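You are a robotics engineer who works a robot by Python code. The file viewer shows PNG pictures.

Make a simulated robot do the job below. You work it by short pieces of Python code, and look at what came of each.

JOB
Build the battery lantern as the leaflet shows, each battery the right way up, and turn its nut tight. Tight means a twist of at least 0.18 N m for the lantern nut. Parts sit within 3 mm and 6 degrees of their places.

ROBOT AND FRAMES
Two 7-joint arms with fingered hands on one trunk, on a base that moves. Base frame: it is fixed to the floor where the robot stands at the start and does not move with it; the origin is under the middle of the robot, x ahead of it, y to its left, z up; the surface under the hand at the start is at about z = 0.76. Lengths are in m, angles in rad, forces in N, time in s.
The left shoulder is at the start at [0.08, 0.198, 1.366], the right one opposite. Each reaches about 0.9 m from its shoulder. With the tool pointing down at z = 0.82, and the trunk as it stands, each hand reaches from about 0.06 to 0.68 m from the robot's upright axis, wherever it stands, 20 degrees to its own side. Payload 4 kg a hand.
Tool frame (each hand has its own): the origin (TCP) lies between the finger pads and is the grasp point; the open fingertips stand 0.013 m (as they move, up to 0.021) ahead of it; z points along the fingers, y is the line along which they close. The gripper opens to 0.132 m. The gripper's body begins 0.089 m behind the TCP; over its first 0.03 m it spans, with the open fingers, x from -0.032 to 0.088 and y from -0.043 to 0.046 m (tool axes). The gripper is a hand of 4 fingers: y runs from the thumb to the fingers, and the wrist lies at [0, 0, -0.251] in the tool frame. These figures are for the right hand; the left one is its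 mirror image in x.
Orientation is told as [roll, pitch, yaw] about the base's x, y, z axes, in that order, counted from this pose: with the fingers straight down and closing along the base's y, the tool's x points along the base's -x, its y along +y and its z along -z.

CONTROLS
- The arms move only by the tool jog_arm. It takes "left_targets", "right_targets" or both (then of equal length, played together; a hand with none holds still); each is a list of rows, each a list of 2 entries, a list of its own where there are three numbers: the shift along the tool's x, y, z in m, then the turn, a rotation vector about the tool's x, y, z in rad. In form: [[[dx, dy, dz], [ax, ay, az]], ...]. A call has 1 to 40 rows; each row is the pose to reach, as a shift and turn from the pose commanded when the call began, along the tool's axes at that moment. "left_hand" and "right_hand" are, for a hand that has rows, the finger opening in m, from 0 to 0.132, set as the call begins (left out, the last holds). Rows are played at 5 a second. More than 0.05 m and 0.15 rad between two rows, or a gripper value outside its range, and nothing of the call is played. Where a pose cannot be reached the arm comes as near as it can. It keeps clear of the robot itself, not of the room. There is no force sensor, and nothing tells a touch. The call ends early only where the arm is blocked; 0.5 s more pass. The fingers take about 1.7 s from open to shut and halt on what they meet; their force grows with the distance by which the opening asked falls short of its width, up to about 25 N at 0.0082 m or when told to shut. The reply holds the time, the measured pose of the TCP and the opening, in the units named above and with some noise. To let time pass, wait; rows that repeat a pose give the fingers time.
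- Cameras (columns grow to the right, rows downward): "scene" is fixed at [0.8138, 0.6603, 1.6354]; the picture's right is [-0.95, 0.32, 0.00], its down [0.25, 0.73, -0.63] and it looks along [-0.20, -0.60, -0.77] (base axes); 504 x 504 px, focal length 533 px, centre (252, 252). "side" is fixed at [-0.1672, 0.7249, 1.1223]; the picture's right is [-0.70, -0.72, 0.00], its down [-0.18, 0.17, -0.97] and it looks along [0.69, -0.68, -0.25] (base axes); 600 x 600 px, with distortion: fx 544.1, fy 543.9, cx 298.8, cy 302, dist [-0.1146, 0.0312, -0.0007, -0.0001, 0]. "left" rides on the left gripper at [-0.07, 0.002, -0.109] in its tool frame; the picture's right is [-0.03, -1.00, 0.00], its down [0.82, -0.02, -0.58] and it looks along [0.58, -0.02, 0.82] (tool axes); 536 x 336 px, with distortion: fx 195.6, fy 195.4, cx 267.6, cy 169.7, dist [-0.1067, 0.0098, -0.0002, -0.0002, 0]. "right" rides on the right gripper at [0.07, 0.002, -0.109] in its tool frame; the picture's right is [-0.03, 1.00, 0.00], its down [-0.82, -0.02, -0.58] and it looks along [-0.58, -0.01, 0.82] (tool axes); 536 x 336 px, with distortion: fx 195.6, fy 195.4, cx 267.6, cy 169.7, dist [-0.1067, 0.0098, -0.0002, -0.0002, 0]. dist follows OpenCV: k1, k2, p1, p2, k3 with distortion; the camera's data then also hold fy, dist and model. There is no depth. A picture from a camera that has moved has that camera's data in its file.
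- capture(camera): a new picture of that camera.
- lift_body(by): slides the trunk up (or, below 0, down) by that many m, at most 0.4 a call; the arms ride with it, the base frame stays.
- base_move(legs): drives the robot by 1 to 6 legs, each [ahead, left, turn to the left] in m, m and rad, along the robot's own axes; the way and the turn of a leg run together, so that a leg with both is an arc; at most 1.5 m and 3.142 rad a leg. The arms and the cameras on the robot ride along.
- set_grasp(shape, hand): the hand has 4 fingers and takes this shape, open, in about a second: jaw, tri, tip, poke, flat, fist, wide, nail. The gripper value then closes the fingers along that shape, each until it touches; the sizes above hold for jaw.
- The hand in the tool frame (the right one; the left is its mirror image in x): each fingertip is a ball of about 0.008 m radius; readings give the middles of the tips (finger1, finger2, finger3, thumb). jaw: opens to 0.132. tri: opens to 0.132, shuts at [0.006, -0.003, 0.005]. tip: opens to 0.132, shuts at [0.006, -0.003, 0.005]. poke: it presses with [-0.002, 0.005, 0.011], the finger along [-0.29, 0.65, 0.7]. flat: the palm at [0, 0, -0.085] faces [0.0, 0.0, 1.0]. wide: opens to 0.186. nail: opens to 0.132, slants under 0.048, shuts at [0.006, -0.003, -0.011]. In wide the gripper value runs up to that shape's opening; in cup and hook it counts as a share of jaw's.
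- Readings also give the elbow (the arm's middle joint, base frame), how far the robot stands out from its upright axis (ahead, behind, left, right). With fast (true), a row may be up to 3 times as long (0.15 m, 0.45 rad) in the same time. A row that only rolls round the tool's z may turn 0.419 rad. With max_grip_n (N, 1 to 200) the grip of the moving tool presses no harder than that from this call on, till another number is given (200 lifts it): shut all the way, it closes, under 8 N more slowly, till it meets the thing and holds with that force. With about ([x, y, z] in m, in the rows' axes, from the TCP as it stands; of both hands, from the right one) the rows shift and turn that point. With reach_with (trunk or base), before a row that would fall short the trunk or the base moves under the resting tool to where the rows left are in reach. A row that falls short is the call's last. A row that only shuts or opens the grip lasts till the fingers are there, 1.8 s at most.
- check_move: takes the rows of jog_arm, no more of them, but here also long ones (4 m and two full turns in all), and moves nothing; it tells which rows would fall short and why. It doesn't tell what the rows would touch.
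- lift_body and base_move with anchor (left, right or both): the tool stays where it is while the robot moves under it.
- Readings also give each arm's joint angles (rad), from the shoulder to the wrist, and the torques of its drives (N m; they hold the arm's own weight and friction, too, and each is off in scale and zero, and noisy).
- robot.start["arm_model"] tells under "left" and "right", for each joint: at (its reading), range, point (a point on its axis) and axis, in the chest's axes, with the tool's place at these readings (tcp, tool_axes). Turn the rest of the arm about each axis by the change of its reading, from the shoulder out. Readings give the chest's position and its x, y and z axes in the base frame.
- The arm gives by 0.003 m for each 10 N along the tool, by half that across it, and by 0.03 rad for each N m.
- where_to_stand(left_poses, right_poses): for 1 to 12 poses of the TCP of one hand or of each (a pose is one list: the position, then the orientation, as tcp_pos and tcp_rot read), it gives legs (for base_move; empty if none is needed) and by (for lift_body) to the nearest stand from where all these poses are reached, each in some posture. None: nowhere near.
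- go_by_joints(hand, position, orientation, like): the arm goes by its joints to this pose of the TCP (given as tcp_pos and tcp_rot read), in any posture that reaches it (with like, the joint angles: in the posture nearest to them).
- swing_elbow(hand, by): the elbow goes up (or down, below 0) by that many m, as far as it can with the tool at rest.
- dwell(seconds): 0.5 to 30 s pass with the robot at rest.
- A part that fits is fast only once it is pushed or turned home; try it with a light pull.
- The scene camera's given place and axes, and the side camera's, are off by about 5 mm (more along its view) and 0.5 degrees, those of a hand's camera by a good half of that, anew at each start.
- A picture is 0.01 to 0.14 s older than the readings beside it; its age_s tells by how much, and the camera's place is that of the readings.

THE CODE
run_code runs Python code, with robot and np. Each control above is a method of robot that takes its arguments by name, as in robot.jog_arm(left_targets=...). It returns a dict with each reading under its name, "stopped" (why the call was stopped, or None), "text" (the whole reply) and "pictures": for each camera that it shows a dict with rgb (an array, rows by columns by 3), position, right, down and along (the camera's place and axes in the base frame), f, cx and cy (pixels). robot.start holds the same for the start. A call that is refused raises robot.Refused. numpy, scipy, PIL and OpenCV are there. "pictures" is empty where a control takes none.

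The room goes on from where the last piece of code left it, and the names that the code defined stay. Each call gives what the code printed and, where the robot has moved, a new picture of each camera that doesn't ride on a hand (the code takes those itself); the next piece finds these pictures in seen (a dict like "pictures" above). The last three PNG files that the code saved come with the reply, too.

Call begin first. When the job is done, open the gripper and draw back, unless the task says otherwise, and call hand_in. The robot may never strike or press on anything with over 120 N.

Request:
begin()

```text
The code runs in /workdir/runs/start0.
t: 0.0
left_tcp_pos: [0.367, 0.1284, 0.9757]
left_tcp_rot: [-0.001, 0.0, 0.001]
left_width: 0.132
left_shape: jaw
left_fingertips: [[-0.0181, 0.0742, 0.0048], [0.0178, 0.0739, 0.0048], [0.0181, -0.0736, 0.0057], [-0.0183, -0.0739, 0.0048]]
left_joint angles: [-0.236, -0.838, 1.443, 1.388, 2.037, 2.649, -2.438]
left_joint torques: [0.0, 5.41, 14.95, 4.19, 0.07, 0.02, -0.01]
left_elbow: [0.0807, 0.1996, 1.1364]
right_tcp_pos: [0.3373, -0.1922, 1.0196]
right_tcp_rot: [0.0, 0.001, 0.0]
right_width: 0.1317
right_shape: jaw
right_fingertips: [[0.018, 0.0744, 0.0055], [-0.0184, 0.0734, 0.0052], [-0.0167, -0.0738, 0.0049], [0.0179, -0.0735, 0.0049]]
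right_joint angles: [-0.017, -1.073, 1.616, 1.518, 1.847, 2.861, 0.293]
right_joint torques: [-0.23, 1.75, 10.62, 5.97, -0.07, 0.0, -0.25]
right_elbow: [0.0508, -0.2, 1.1596]
trunk travel left (down, up): [-0.775, 0.065]
robot x, y, heading: [0.0013, 0.0023, 0.002]
stands out: [0.461, 0.275, 0.292, 0.276]
chest position: [0.0001, -0.0001, 1.3656]
chest axes: [[1.0, 0.0, -0.0008], [0.0, 1.0, 0.0001], [0.0008, -0.0001, 1.0]]
at 0 s; pictures: scene, side
```

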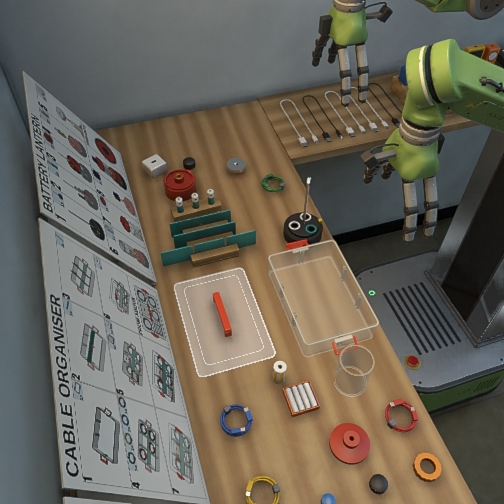

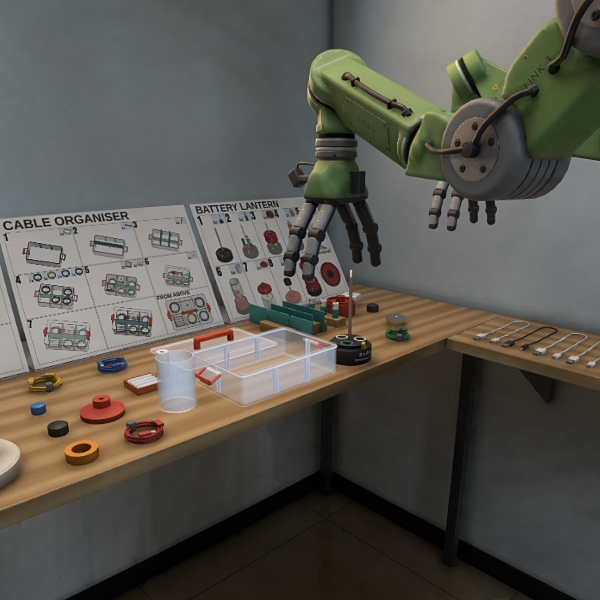

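```python
from PIL import Image
import cv2, json
def save(name, rgb, s=1):
    im=Image.fromarray(np.asarray(rgb).astype(np.uint8))
    if s!=1: im=im.resize((int(im.width*s),int(im.height*s)),Image.LANCZOS)
    im.save(name)
print(robot.start.keys())
print(robot.start['arm_model'])
r=robot.capture(camera='right'); 
print(r.keys()); print(r['text'])
p=r['pictures']['right']; print({k:v for k,v in p.items() if k!='rgb'})
save('r.png',p['rgb'],2)
l=robot.capture(camera='left')['pictures']['left']
save('l.png',l['rgb'],2)
sc=robot.start['pictures']['scene']
save('sc.png',sc['rgb'][60:300,0:340],4)
```

```text
dict_keys(['stopped', 'text', 't', 'left_tcp_pos', 'left_tcp_rot', 'left_width', 'left_shape', 'left_fingertips', 'left_joint angles', 'left_joint torques', 'left_elbow', 'right_tcp_pos', 'right_tcp_rot', 'right_width', 'right_shape', 'right_fingertips', 'right_joint angles', 'right_joint torques', 'right_elbow', 'trunk travel left (down, up)', 'robot x, y, heading', 'stands out', 'chest position', 'chest axes', 'pictures', 'arm_model'])
{'left': {'at': [-0.23632, -0.83706, 1.44426, 1.38701, 2.03697, 2.64889, -2.4391], 'range': [[-1.8675, 1.8675], [-1.15192, 2.16421], [-0.45379, 1.65806], [0.03491, 2.56563], [-2.86234, 2.86234], [-2.86234, 2.86234], [-3.00197, 3.00197]], 'point': [[0.0789, 0.1977, 0.1002], [0.079, 0.1977, 0.0002], [-0.0422, 0.2268, -0.1124], [0.0798, 0.1975, -0.2296], [0.1808, 0.1732, -0.2223], [0.3646, 0.1289, -0.1369], [0.3647, 0.1289, -0.2069]], 'axis': [[-0.0008, 0.0001, 1.0], [-0.2341, -0.9722, -0.0001], [-0.2341, -0.9722, -0.0001], [-0.2341, -0.9722, -0.0001], [-0.886, 0.2134, -0.4117], [-0.6616, 0.5597, 0.4991], [-0.0012, 0.0006, 1.0]], 'slides': [False, False, False, False, False, False, False], 'tcp': [0.3649, 0.1287, -0.3882], 'tool_axes': [[-1.0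, -0.0002, -0.0012], [-0.0002, 1.0, -0.0006], [0.0012, -0.0006, -1.0]]}, 'right': {'at': [-0.01728, -1.07373, 1.61652, 1.51756, 1.84708, 2.86007, 0.29339], 'range': [[-1.8675, 1.8675], [-1.15192, 2.16421], [-0.45379, 1.65806], [0.03491, 2.56563], [-2.86234, 2.86234], [-2.86234, 2.86234], [-3.00197, 3.00197]], 'point': [[0.0789, -0.1974, 0.1003], [0.079, -0.1974, 0.0002], [-0.0686, -0.2, -0.08], [0.0491, -0.1979, -0.2051], [0.1522, -0.1962, -0.1909], [0.3352, -0.193, -0.0932], [0.3353, -0.193, -0.1632]], 'axis': [[0.0008, -0.0001, -1.0], [0.0172, -0.9999, 0.0001], [0.0172, -0.9999, 0.0001], [0.0172, -0.9999, 0.0001], [0.882, 0.0152, 0.471], [0.8294, 0.2504, -0.4994], [0.0009, 0.0, -1.0]], 'slides': [False, False, False, False, False, False, False], 'tcp': [0.3354, -0.193, -0.3445], 'tool_axes': [[-1.0, 0.0001, -0.0009], [0.0001, 1.0, 0.0], [0.0009, 0.0, -1.0]]}}
dict_keys(['stopped', 'text', 'taken', 'pictures'])
taken
{'position': array([ 0.2675, -0.1906,  1.1276]), 'right': array([2.570e-02, 9.997e-01, 3.000e-04]), 'down': array([ 0.8167, -0.0211,  0.5766]), 'along': array([ 0.5765, -0.0145, -0.817 ]), 'f': 195.6, 'cx': 267.6, 'cy': 169.7, 'fy': 195.4, 'dist': array([-0.1067,  0.0098, -0.0002, -0.0002,  0.    ]), 'model': 'radial', 'age_s': 0.044}
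at 0 s; pictures: r.png, l.png, sc.png
```

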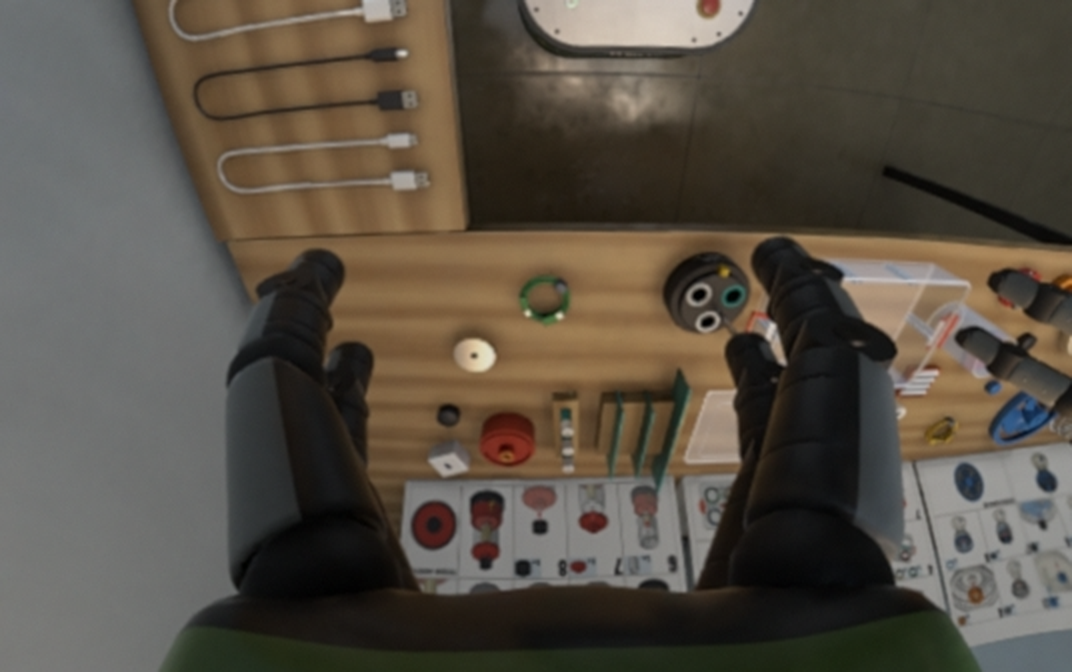

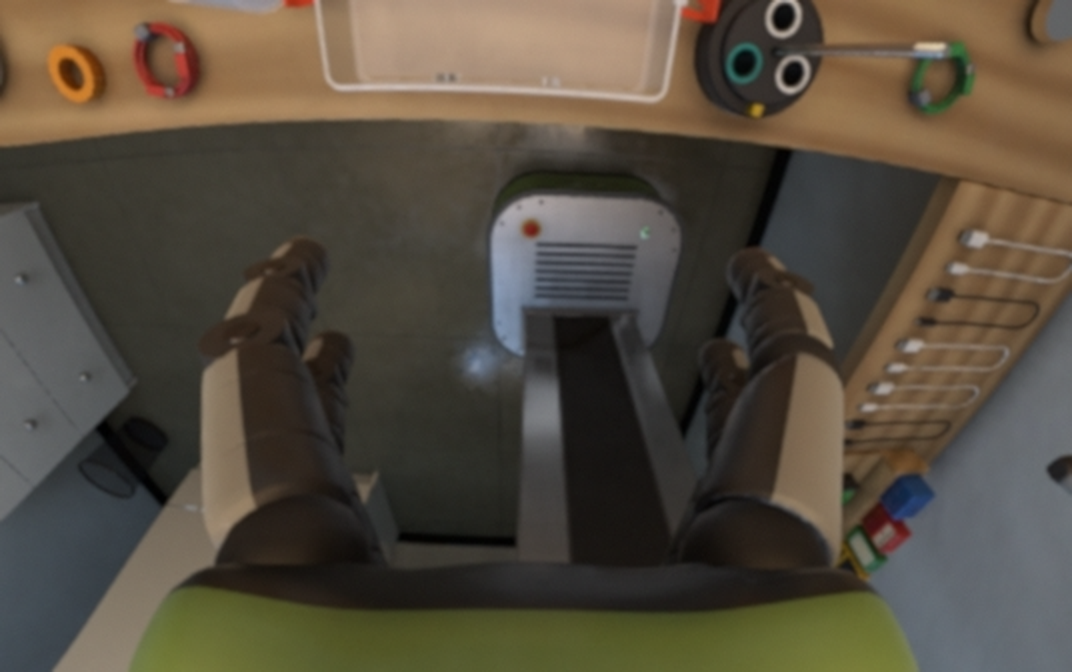

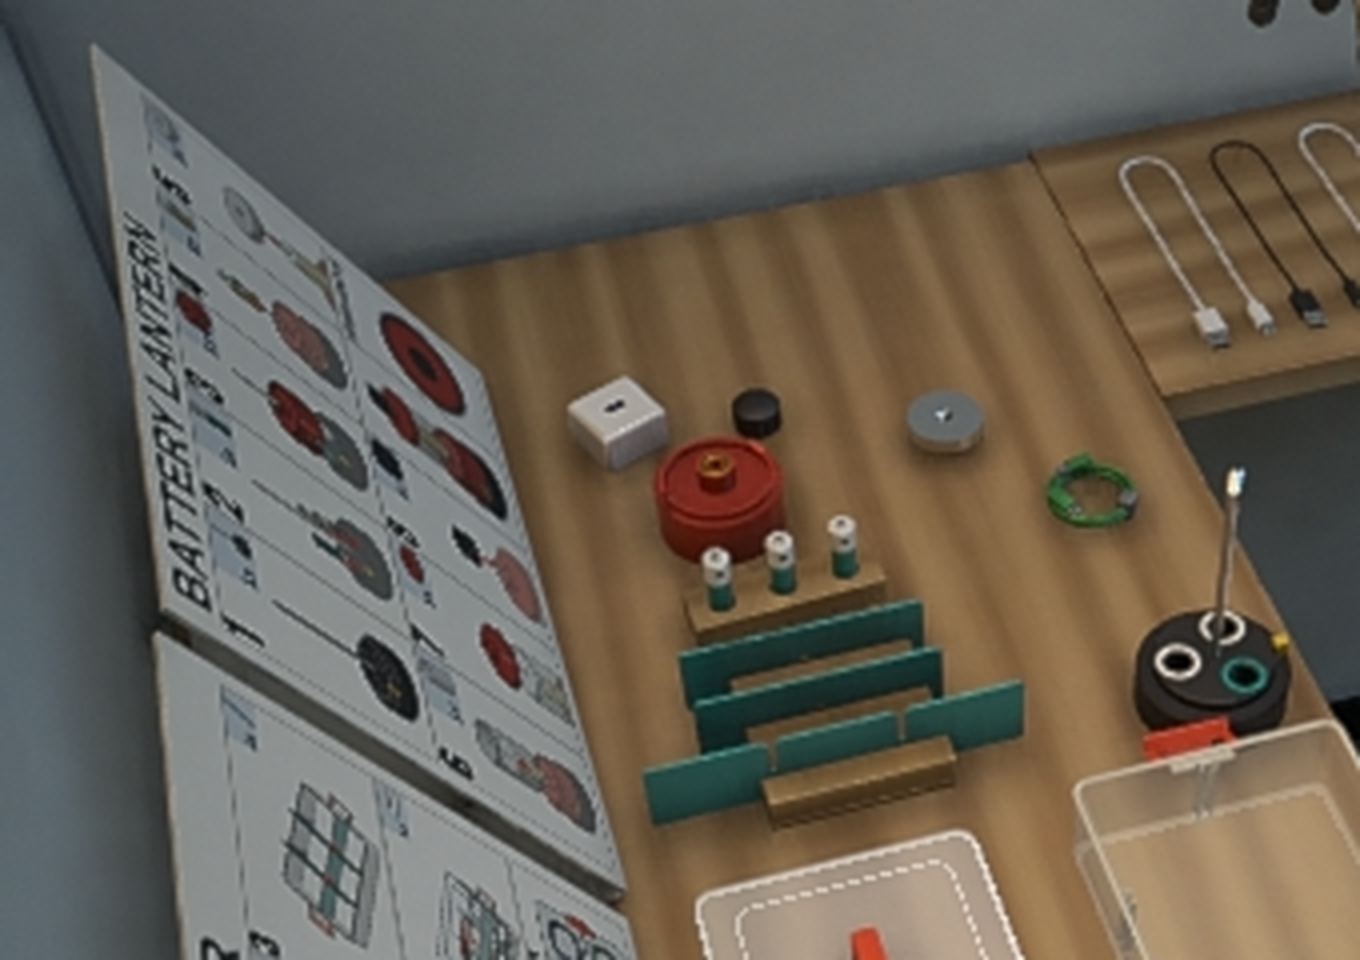

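```python
from scipy.spatial.transform import Rotation as Rot
np.set_printoptions(precision=4,suppress=True,linewidth=150)
R0=np.diag([-1.,1,-1])
def rpy2R(rpy): return Rot.from_euler('xyz',rpy).as_matrix()@R0
def R2rpy(R): return Rot.from_matrix(R@R0.T).as_euler('xyz')
def Kof(c): return np.array([[c['f'],0,c['cx']],[0,c.get('fy',c['f']),c['cy']],[0,0,1.]])
def Dof(c): return np.array(c.get('dist',np.zeros(5)),float)
def Rof(c): return np.array([c['right'],c['down'],c['along']],float)
def ray(c,u,v):
    p=cv2.undistortPointsIter(np.array([[[u,v]]],float),Kof(c),Dof(c),None,None,(cv2.TERM_CRITERIA_COUNT|cv2.TERM_CRITERIA_EPS,100,1e-9))[0,0]
    d=Rof(c).T@np.array([p[0],p[1],1]); return np.array(c['position'],float),d/np.linalg.norm(d)
def onz(c,u,v,z):
    o,d=ray(c,u,v); return o+d*(z-o[2])/d[2]
def proj(c,P):
    P=np.atleast_2d(np.array(P,float)); Q=(P-np.array(c['position']))@Rof(c).T
    uv,_=cv2.projectPoints(Q,np.zeros(3),np.zeros(3),Kof(c),Dof(c)); return uv[:,0,:].squeeze()
def tri(obs):
    A=np.zeros((3,3));b=np.zeros(3);rs=[]
    for c,u,v in obs:
        o,d=ray(c,u,v);M=np.eye(3)-np.outer(d,d);A+=M;b+=M@o;rs.append((o,M))
    P=np.linalg.solve(A,b); return P,[float(np.linalg.norm(M@(P-o))) for o,M in rs]
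S0=robot.start['pictures']['scene'];D0=robot.start['pictures']['side'];Rc0=p;Lc0=l
print('leaflet TL',tri([(S0,40,214),(D0,189,204)]))
for n,(u,v,z) in dict(leaf_bl=(156,283,.76),leaf_br=(121,154,.76),base=(303,228,.78),redcase=(180,181,.80),disc=(236,165,.77),blacknut=(189,162,.77),white=(154,164,.78),b1=(179,201,.81),b2=(195,197,.81),b3=(211,192,.81),globe=(353,382,.76),tube=(280,380,.76),cap=(350,443,.77),nut2=(378,483,.77),orange=(428,467,.77),blue=(329,499,.77),green=(273,183,.765),tray=(301,398,.77)).items():
    print(n,onz(S0,u,v,z))
print('rod top',tri([(S0,308.5,180),(D0,351,270),(Lc0,473,25)]))
save('a.png',D0['rgb'][190:380,170:420],5)
save('b.png',D0['rgb'][320:500,0:260],5)
save('c.png',S0['rgb'][320:504,200:470],5)
```

```text
leaflet TL (array([0.9411, 0.0086, 1.0291]), [0.0016889597966888179, 0.001688959796688661])
leaf_bl [ 0.7922 -0.0041  0.76  ]
leaf_br [ 0.7892 -0.4233  0.76  ]
base [ 0.4618 -0.0302  0.78  ]
redcase [ 0.6799 -0.2373  0.8   ]
disc [ 0.5332 -0.2804  0.77  ]
blacknut [ 0.6381 -0.3278  0.77  ]
white [ 0.7214 -0.3366  0.78  ]
b1 [ 0.6989 -0.1659  0.81  ]
b2 [ 0.6628 -0.1666  0.81  ]
b3 [ 0.6254 -0.1702  0.81  ]
globe [0.5091 0.321  0.76  ]
tube [0.6299 0.2757 0.76  ]
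cap [0.5637 0.4201 0.77  ]
nut2 [0.5496 0.4903 0.77  ]
orange [0.4638 0.4942 0.77  ]
blue [0.6309 0.4871 0.77  ]
green [ 0.4683 -0.1973  0.765 ]
tray [0.6098 0.3229 0.77  ]
rod top (array([ 0.464 , -0.0219,  0.931 ]), [0.0027419229763912386, 0.0024236479189259467, 0.0015271723719238461])
at 0 s; pictures: a.png, b.png, c.png
```

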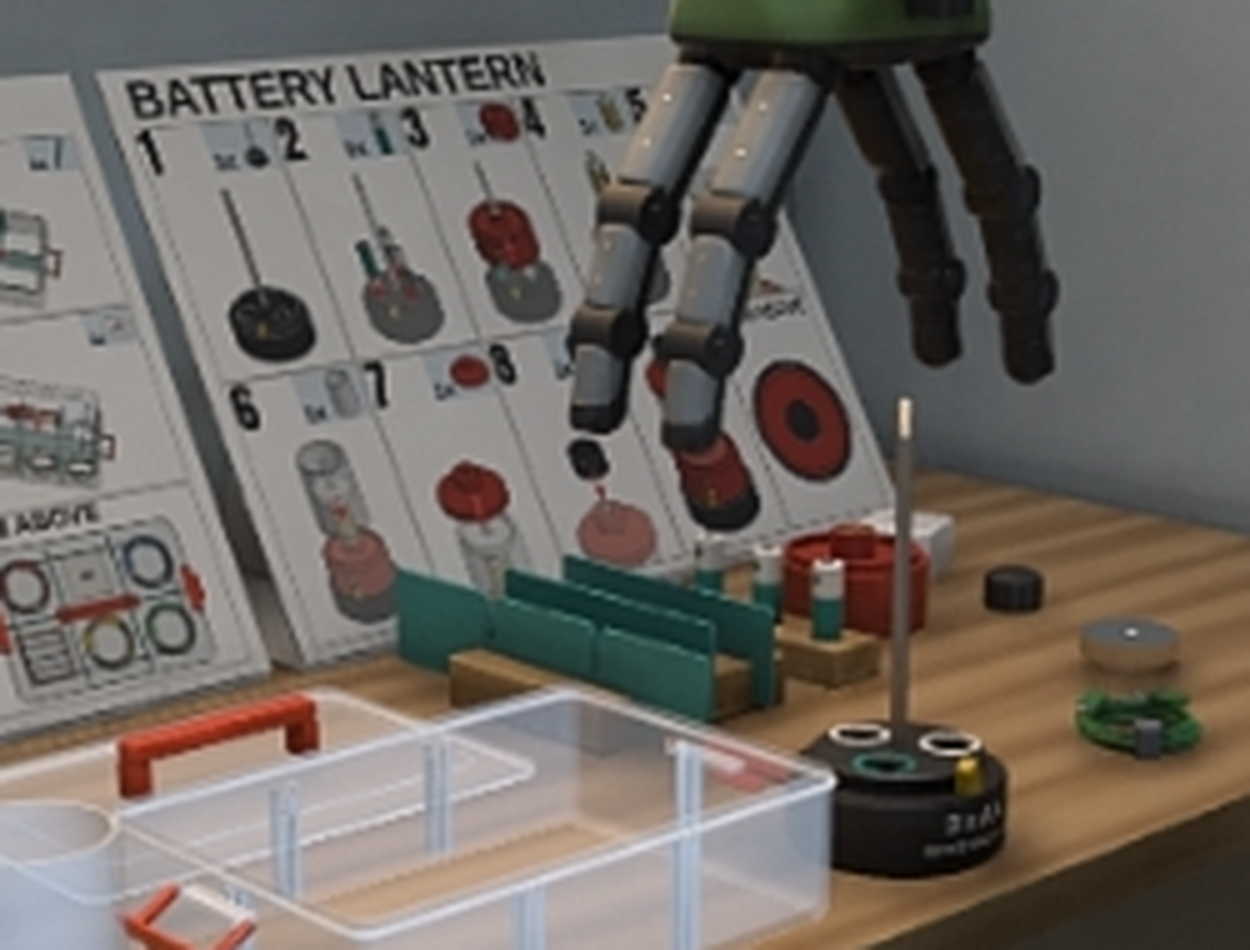

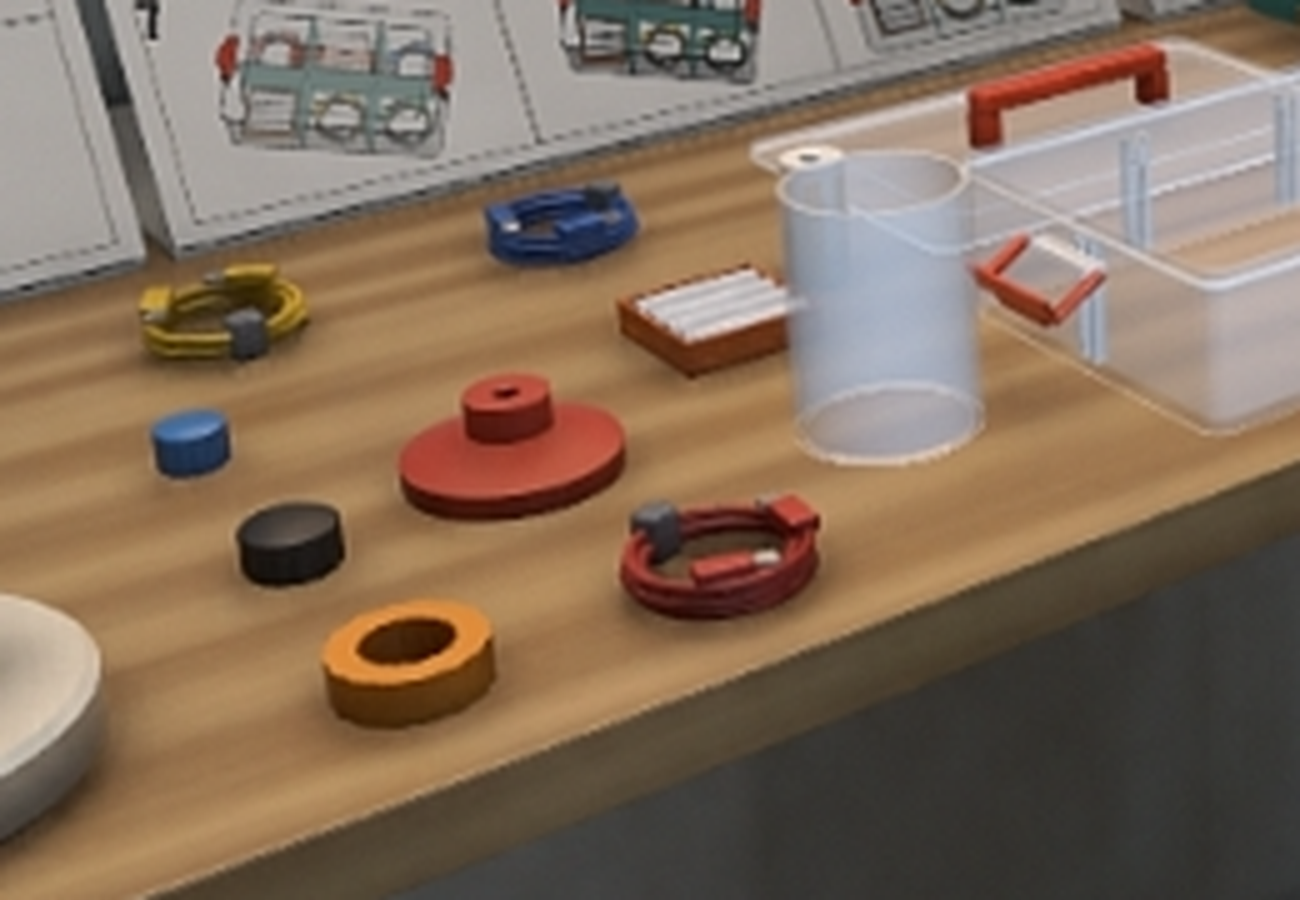

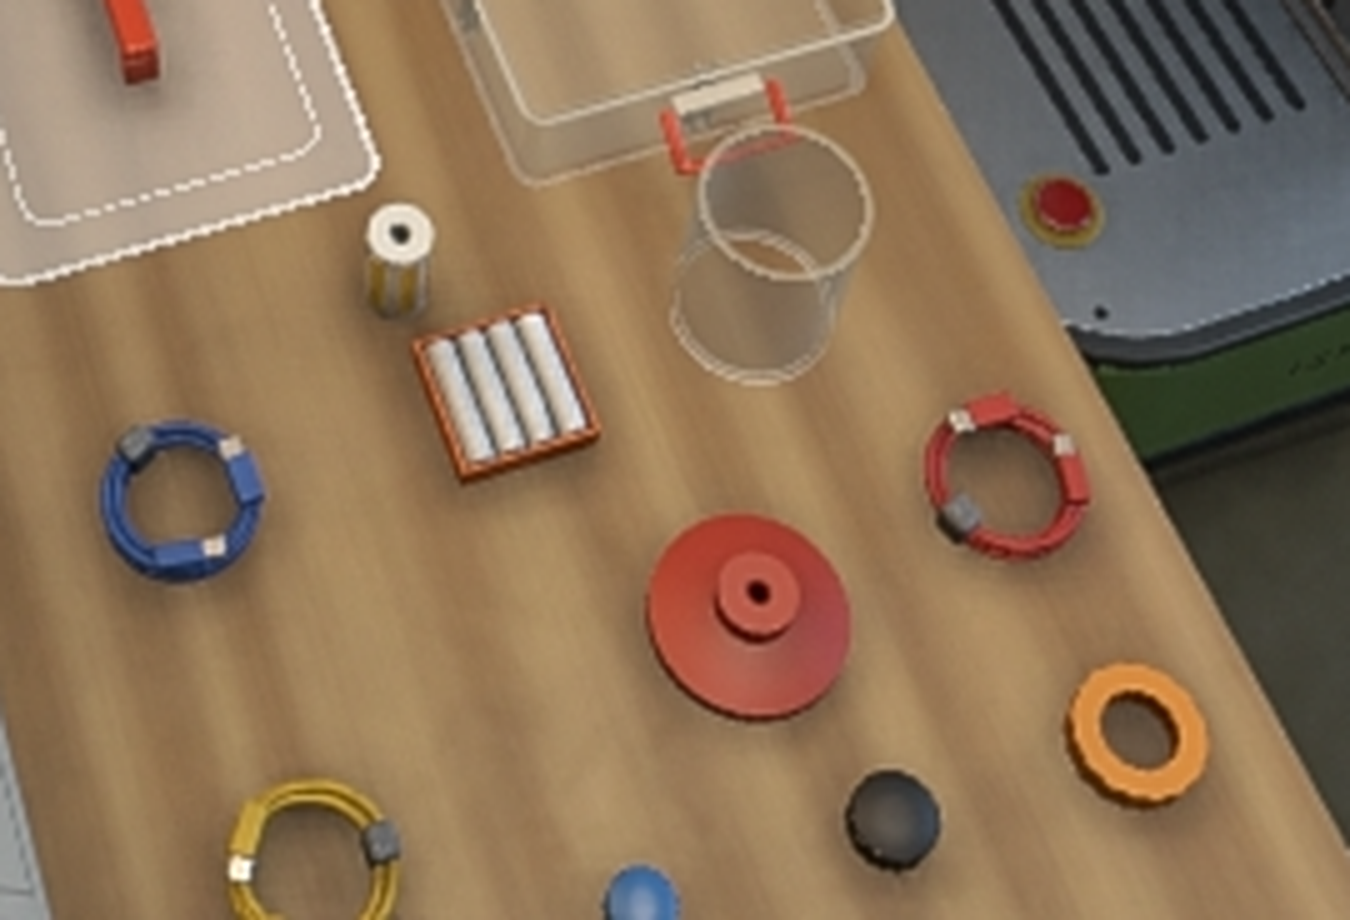

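```python
CMD={}
LAST=robot.start
def meas(h,r=None):
    r=r or LAST
    return np.array(r[h+'_tcp_pos'],float),rpy2R(r[h+'_tcp_rot'])
def sync(h=None,n=3):
    global LAST
    rs=[robot.dwell(seconds=0.5) for _ in range(n)]
    LAST=rs[-1]
    for hh in ([h] if h else ['left','right']):
        P=np.mean([r[hh+'_tcp_pos'] for r in rs],0)
        R=Rot.from_matrix([rpy2R(r[hh+'_tcp_rot']) for r in rs]).mean().as_matrix()
        CMD[hh]=(P,R)
    return rs
def rows_for(h,wps,step=0.03,astep=0.12,start=None):
    P0,Rr0=CMD[h]; rows=[];poses=[];Pa,Ra=P0,Rr0
    for (P,R) in wps:
        P=Pa if P is None else np.array(P,float); R=Ra if R is None else R
        rv=Rot.from_matrix(Ra.T@R).as_rotvec()
        n=max(1,int(np.ceil(max(np.linalg.norm(P-Pa)/step,np.linalg.norm(rv)/astep)-1e-9)))
        for i in range(1,n+1):
            Pi=Pa+(P-Pa)*i/n;Ri=Ra@Rot.from_rotvec(rv*i/n).as_matrix()
            poses.append((Pi,Ri))
        Pa,Ra=P,R
    return poses
def torows(h,poses):
    P0,Rr0=CMD[h]
    return [[(Rr0.T@(P-P0)).tolist(),Rot.from_matrix(Rr0.T@R).as_rotvec().tolist()] for P,R in poses]
def report(h,r=None):
    r=r or LAST
    P,R=meas(h,r);Pc,Rc=CMD[h]
    print(f"[{h}] t={r['t']} pos",P,'rot',np.array(r[h+'_tcp_rot']),'err(mm)',np.round((P-Pc)*1000,1),'rerr',np.round(Rot.from_matrix(R@Rc.T).as_rotvec(),3),'w',r[h+'_width'],'stopped',r['stopped'])
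def path(h,wps,step=0.03,astep=0.12,w=None,quiet=False,**kw):
    global LAST
    poses=rows_for(h,wps,step,astep)
    while poses:
        ch,poses=poses[:40],poses[40:]
        a={h+'_targets':torows(h,ch)}
        if w is not None: a[h+'_hand']=w
        r=robot.jog_arm(**a,**kw);LAST=r;CMD[h]=ch[-1]
        if r['stopped'] or 'short' in r['text'].split('t: ')[0]:
            print('!!',r['stopped'],r['text'][:600]);report(h);return r
    if not quiet: report(h)
    return r
def move(h,P=None,R=None,**kw): return path(h,[(P,R)],**kw)
def rel(h,d,**kw): return move(h,CMD[h][0]+np.array(d,float),**kw)
def chk(h,wps):
    poses=rows_for(h,wps,10,10)
    r=robot.check_move(**{h+'_targets':torows(h,poses)}); print(r['text']); return r
def cap(c): return robot.capture(camera=c)['pictures'][c]
def ori(yaw=0,pitch=0,roll=0): return rpy2R([roll,pitch,yaw])
rs=sync(n=4)
for r in rs: print(r['left_tcp_pos'],r['left_tcp_rot'],r['right_tcp_pos'],r['right_tcp_rot'],r['robot x, y, heading'])
print(CMD)
print(ori(0,-0.45)[:,2])
chk('right',[([0.45,-0.21,1.05],ori(0,-0.45)),([0.76,-0.21,0.97],ori(0,-0.45))])
```

```text
[0.3667, 0.1286, 0.9753] [-0.001, 0.002, 0.001] [0.3371, -0.192, 1.0191] [0.0, 0.002, 0.0] [0.0013, 0.0023, 0.002]
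[0.3667, 0.1286, 0.9753] [-0.001, 0.002, 0.001] [0.3371, -0.192, 1.0192] [0.0, 0.002, 0.0] [0.0013, 0.0023, 0.002]
[0.3667, 0.1286, 0.9753] [-0.001, 0.002, 0.001] [0.3371, -0.192, 1.0192] [0.0, 0.002, 0.0] [0.0013, 0.0023, 0.002]
[0.3667, 0.1286, 0.9753] [-0.001, 0.002, 0.001] [0.3371, -0.192, 1.0192] [0.0, 0.002, 0.0] [0.0013, 0.0023, 0.002]
{'left': (array([0.3667, 0.1286, 0.9753]), array([[-1.   , -0.001, -0.002],
       [-0.001,  1.   , -0.001],
       [ 0.002, -0.001, -1.   ]])), 'right': (array([ 0.3371, -0.192 ,  1.0192]), array([[-1.   , -0.   , -0.002],
       [ 0.   ,  1.   , -0.   ],
       [ 0.002,  0.   , -1.   ]]))}
[ 0.435   0.     -0.9004]
every row is in reach
right fingertips at the last pose, as now bent (base frame): [[0.745, -0.137, 0.96], [0.778, -0.137, 0.976], [0.778, -0.285, 0.976], [0.745, -0.285, 0.96]]
at 2 s; pictures: scene, side
```

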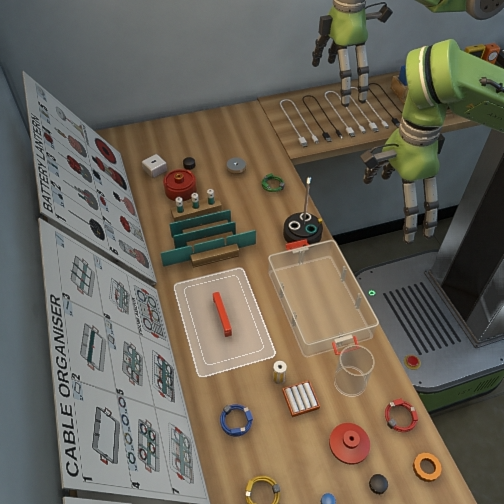

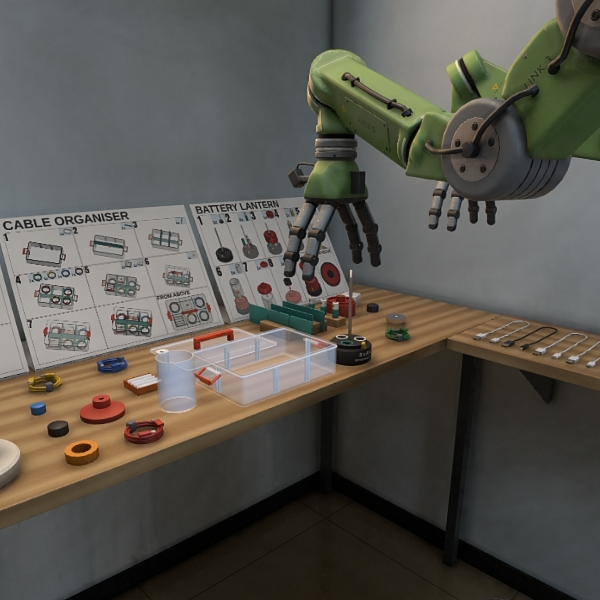

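```python
path('right',[([0.45,-0.21,1.05],ori(0,-0.45)),([0.76,-0.21,0.97],ori(0,-0.45))],step=0.04)
c=cap('right');LF=[c]
save('r.png',c['rgb'][::-1,::-1],3)
```

```text
[right] t=5.8 pos [ 0.7597 -0.2105  0.9726] rot [-0.002 -0.447  0.005] err(mm) [-0.3 -0.5  2.6] rerr [-0.002  0.003  0.004] w 0.1317 stopped None
at 6 s; pictures: scene, side, r.png
```

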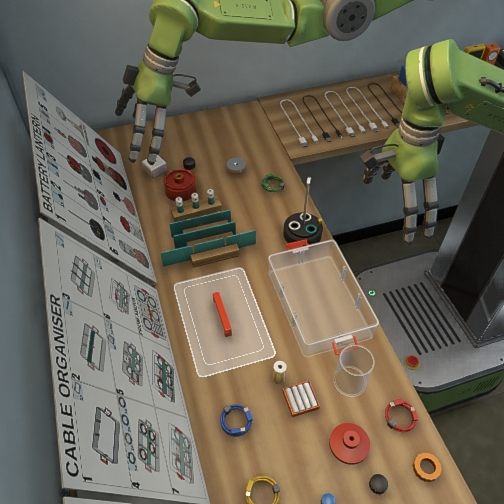

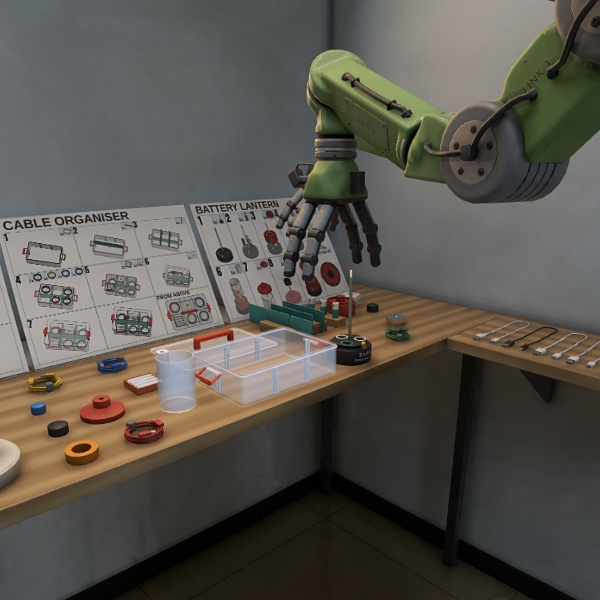

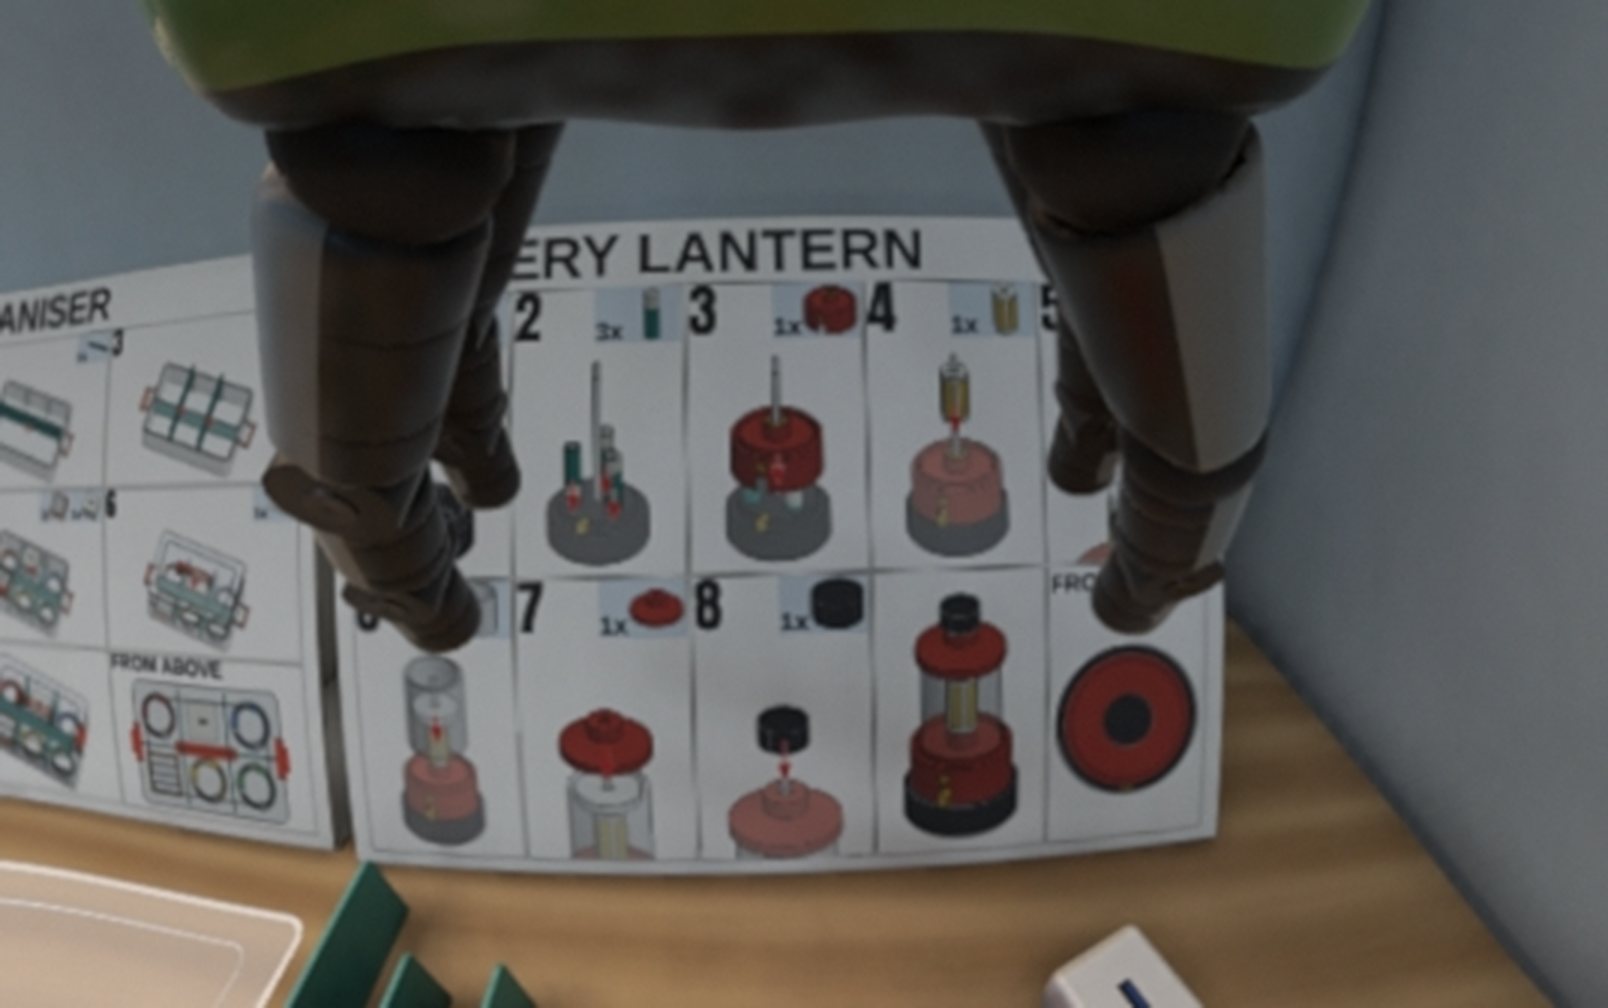

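```python
chk('right',[([0.82,-0.15,0.965],ori(0,-0.6)),([0.82,-0.33,0.965],ori(0,-0.6))])
```

```text
right hand would fall short: row 2 (row 2: joint 5 at its end (1 is at the shoulder); short by 0.073 m and 0.0 rad; another posture of the arm reaches the last pose; with reach_with the robot looks for a place from which the rows are in reach)
right fingertips at the last pose, as now bent (base frame): [[0.807, -0.257, 0.953], [0.837, -0.257, 0.974], [0.837, -0.405, 0.974], [0.807, -0.405, 0.953]]
at 6 s; pictures: scene, side
```

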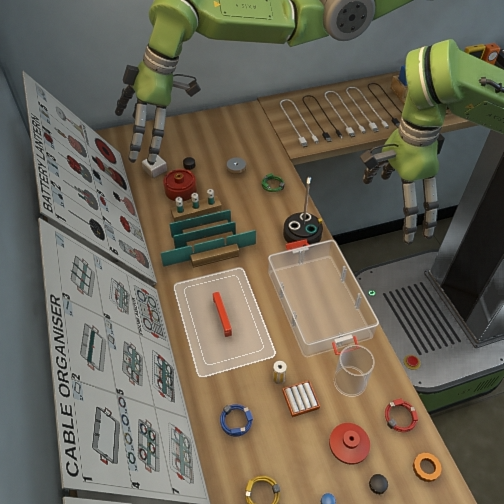

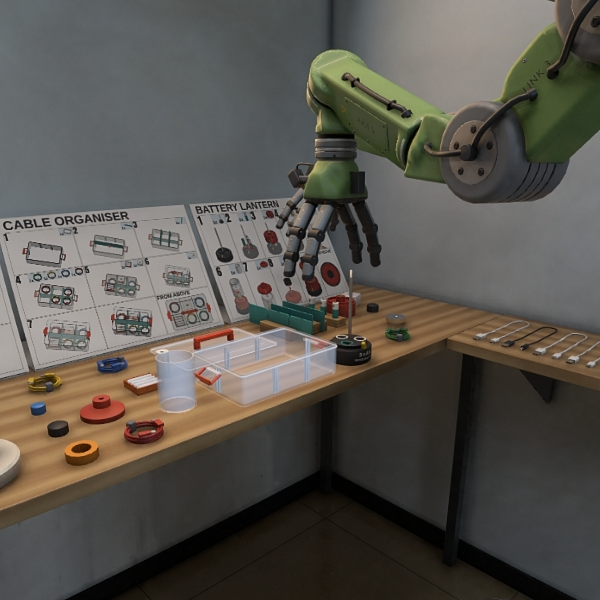

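```python
def capn(cn,n=4):
    cs=[cap(cn) for _ in range(n)]
    c=dict(cs[-1]);c['rgb']=np.mean([x['rgb'].astype(float) for x in cs],0);return c
def crop(name,c,u0,v0,u1,v1,s=6,flip=False,gain=1.0,gamma=1.0):
    im=np.asarray(c['rgb'],float)[v0:v1,u0:u1]
    im=255*np.clip(im*gain/255,0,1)**gamma
    if flip: im=im[::-1,::-1]
    im=cv2.resize(im,None,fx=s,fy=s,interpolation=cv2.INTER_CUBIC)
    Image.fromarray(np.clip(im,0,255).astype(np.uint8)).save(name)
move('right',[0.825,-0.15,0.965],ori(0,-0.6))
c=capn('right');LF.append(c)
crop('r.png',c,150,60,400,260,6,True,1.4)
move('right',[0.78,-0.29,0.97],ori(-0.3,-0.45))
c=capn('right');LF.append(c)
crop('r2.png',c,120,30,400,260,5,True,1.4)
print(LAST['right_joint angles'])
```

```text
[right] t=7.1 pos [ 0.8251 -0.1518  0.9676] rot [ 0.004 -0.6   -0.003] err(mm) [ 0.1 -1.8  2.6] rerr [ 0.003 -0.    -0.001] w 0.1317 stopped None
[right] t=9.1 pos [ 0.7786 -0.2902  0.9742] rot [ 0.001 -0.454 -0.296] err(mm) [-1.4 -0.2  4.2] rerr [-0.    -0.004  0.004] w 0.1317 stopped None
[0.103, 0.806, 0.258, 0.656, 2.613, 1.513, 1.332]
at 9 s; pictures: scene, side, r.png, r2.png
```

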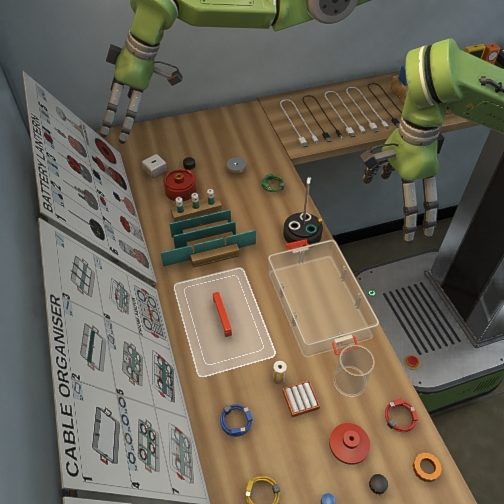

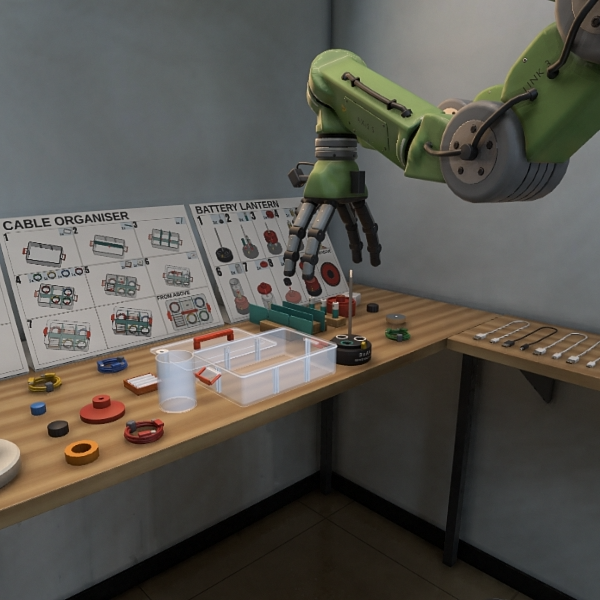

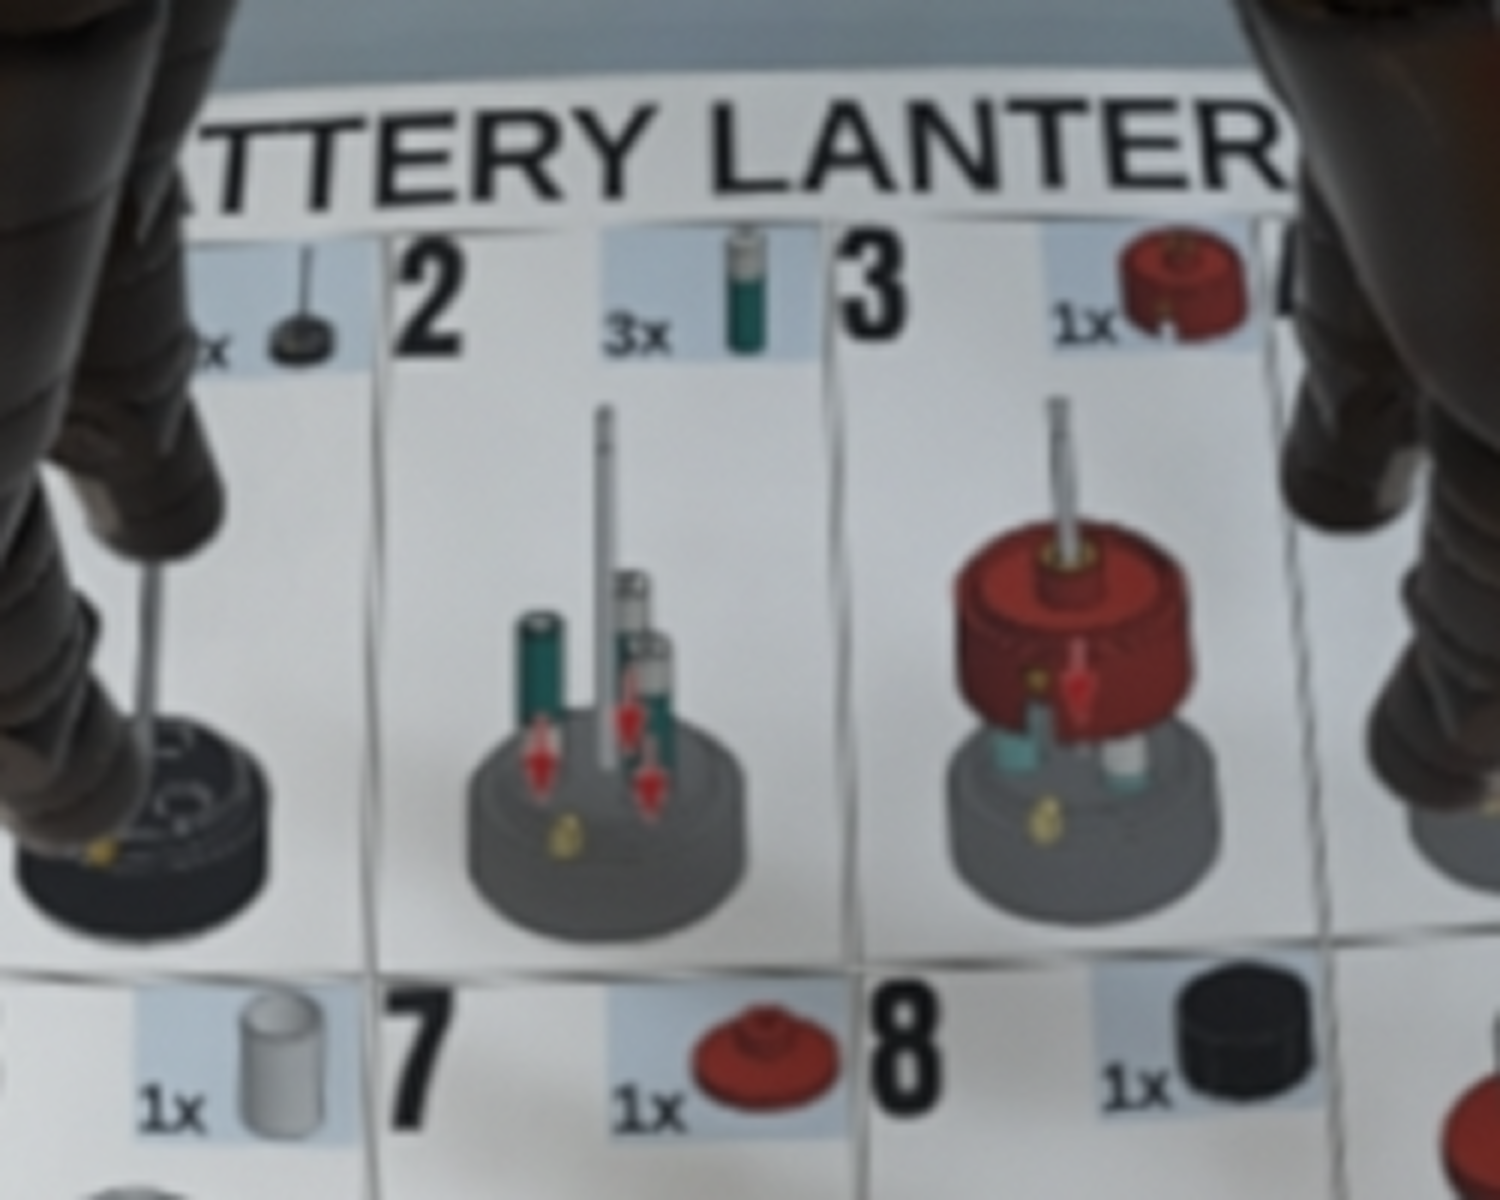

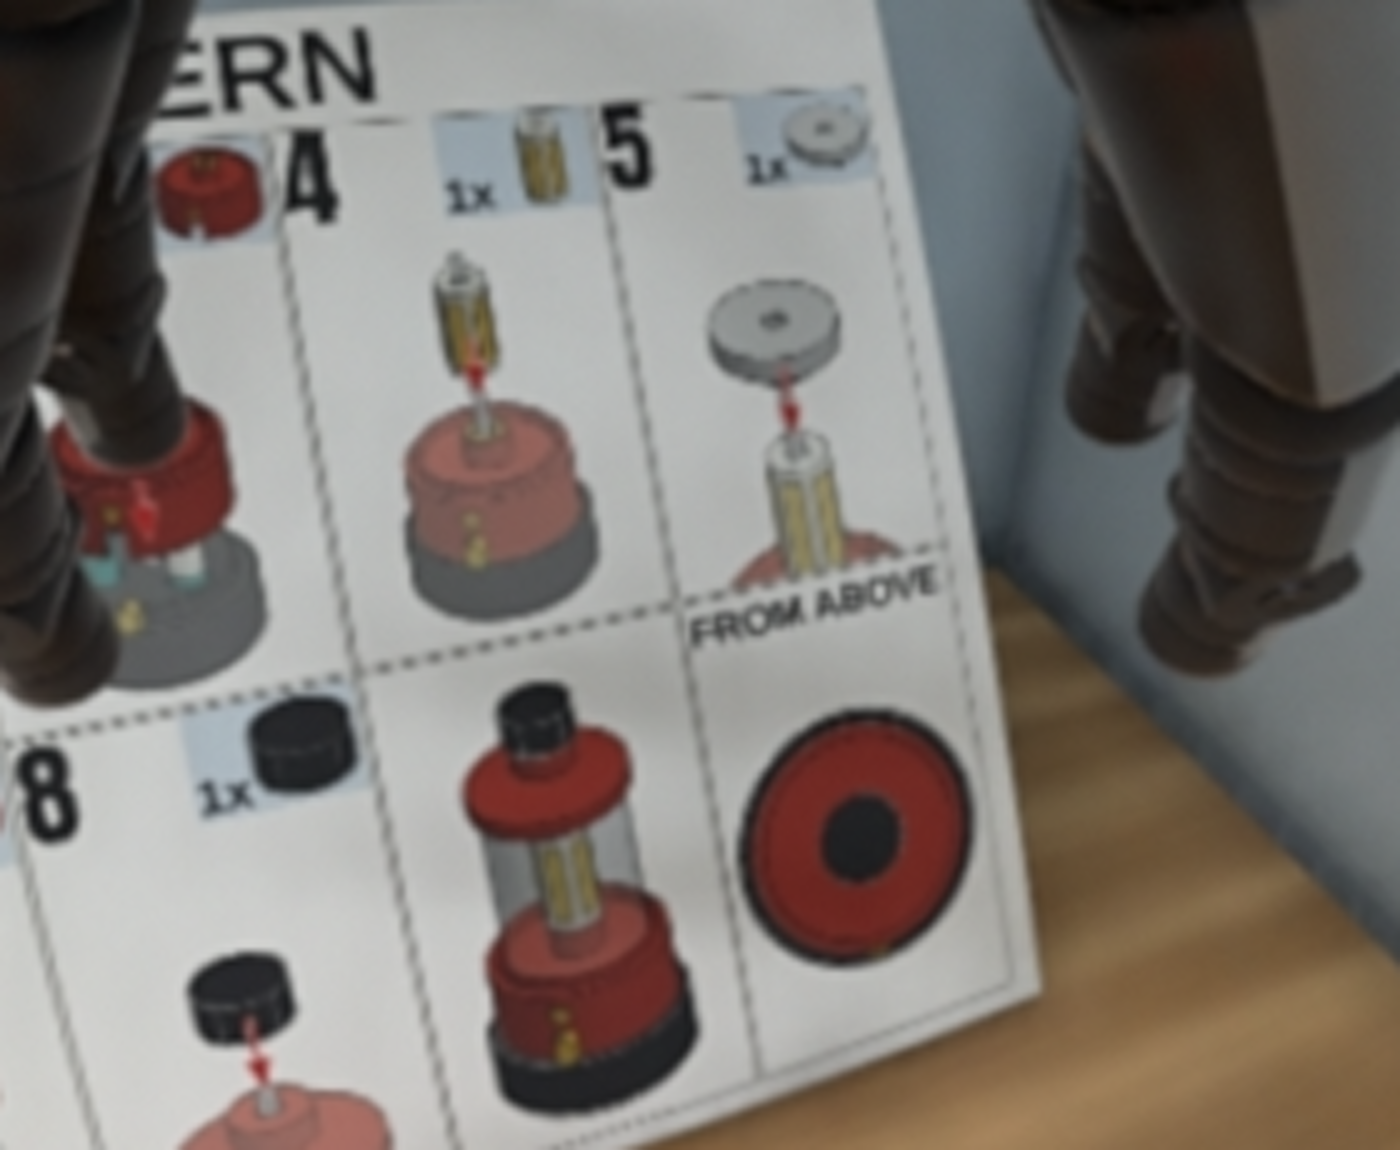

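```python
V={}
def shot(key,cn,n=4):
    c=capn(cn,n)
    if cn in('left','right'):
        r=robot.dwell(seconds=0.5);c2=capn(cn,n);c=c2
        c['tcp']=meas(cn,r);c['q']=np.array(r[cn+'_joint angles']);c['tips']=np.array(r[cn+'_fingertips'])
    c['name']=cn;V[key]=c;return c
def show(name,c,s=3,gain=1.2,flip=None):
    if flip is None: flip=c.get('name')=='right'
    h,w=c['rgb'].shape[:2];crop(name,c,0,0,w,h,s,flip,gain)
path('right',[([0.66,-0.24,0.97],ori(0,-0.1)),([0.63,-0.24,0.89],ori(0,0))])
show('r.png',shot('a1','right'))
path('right',[([0.50,-0.25,0.88],ori(0,0))])
show('r2.png',shot('a2','right'))
print(LAST['right_joint angles'],LAST['chest position'])
```

```text
[right] t=11.2 pos [ 0.6298 -0.2399  0.8925] rot [ 0.002 -0.001 -0.003] err(mm) [-0.2  0.1  2.5] rerr [ 0.002 -0.001 -0.003] w 0.1317 stopped None
[right] t=13.2 pos [ 0.4997 -0.2497  0.8817] rot [ 0.002 -0.002 -0.003] err(mm) [-0.3  0.3  1.7] rerr [ 0.002 -0.002 -0.003] w 0.1317 stopped None
[0.126, -0.127, 0.85, 1.098, 2.307, 2.293, 0.611] [0.0026, -0.0011, 1.363]
at 14 s; pictures: scene, side, r.png, r2.png
```

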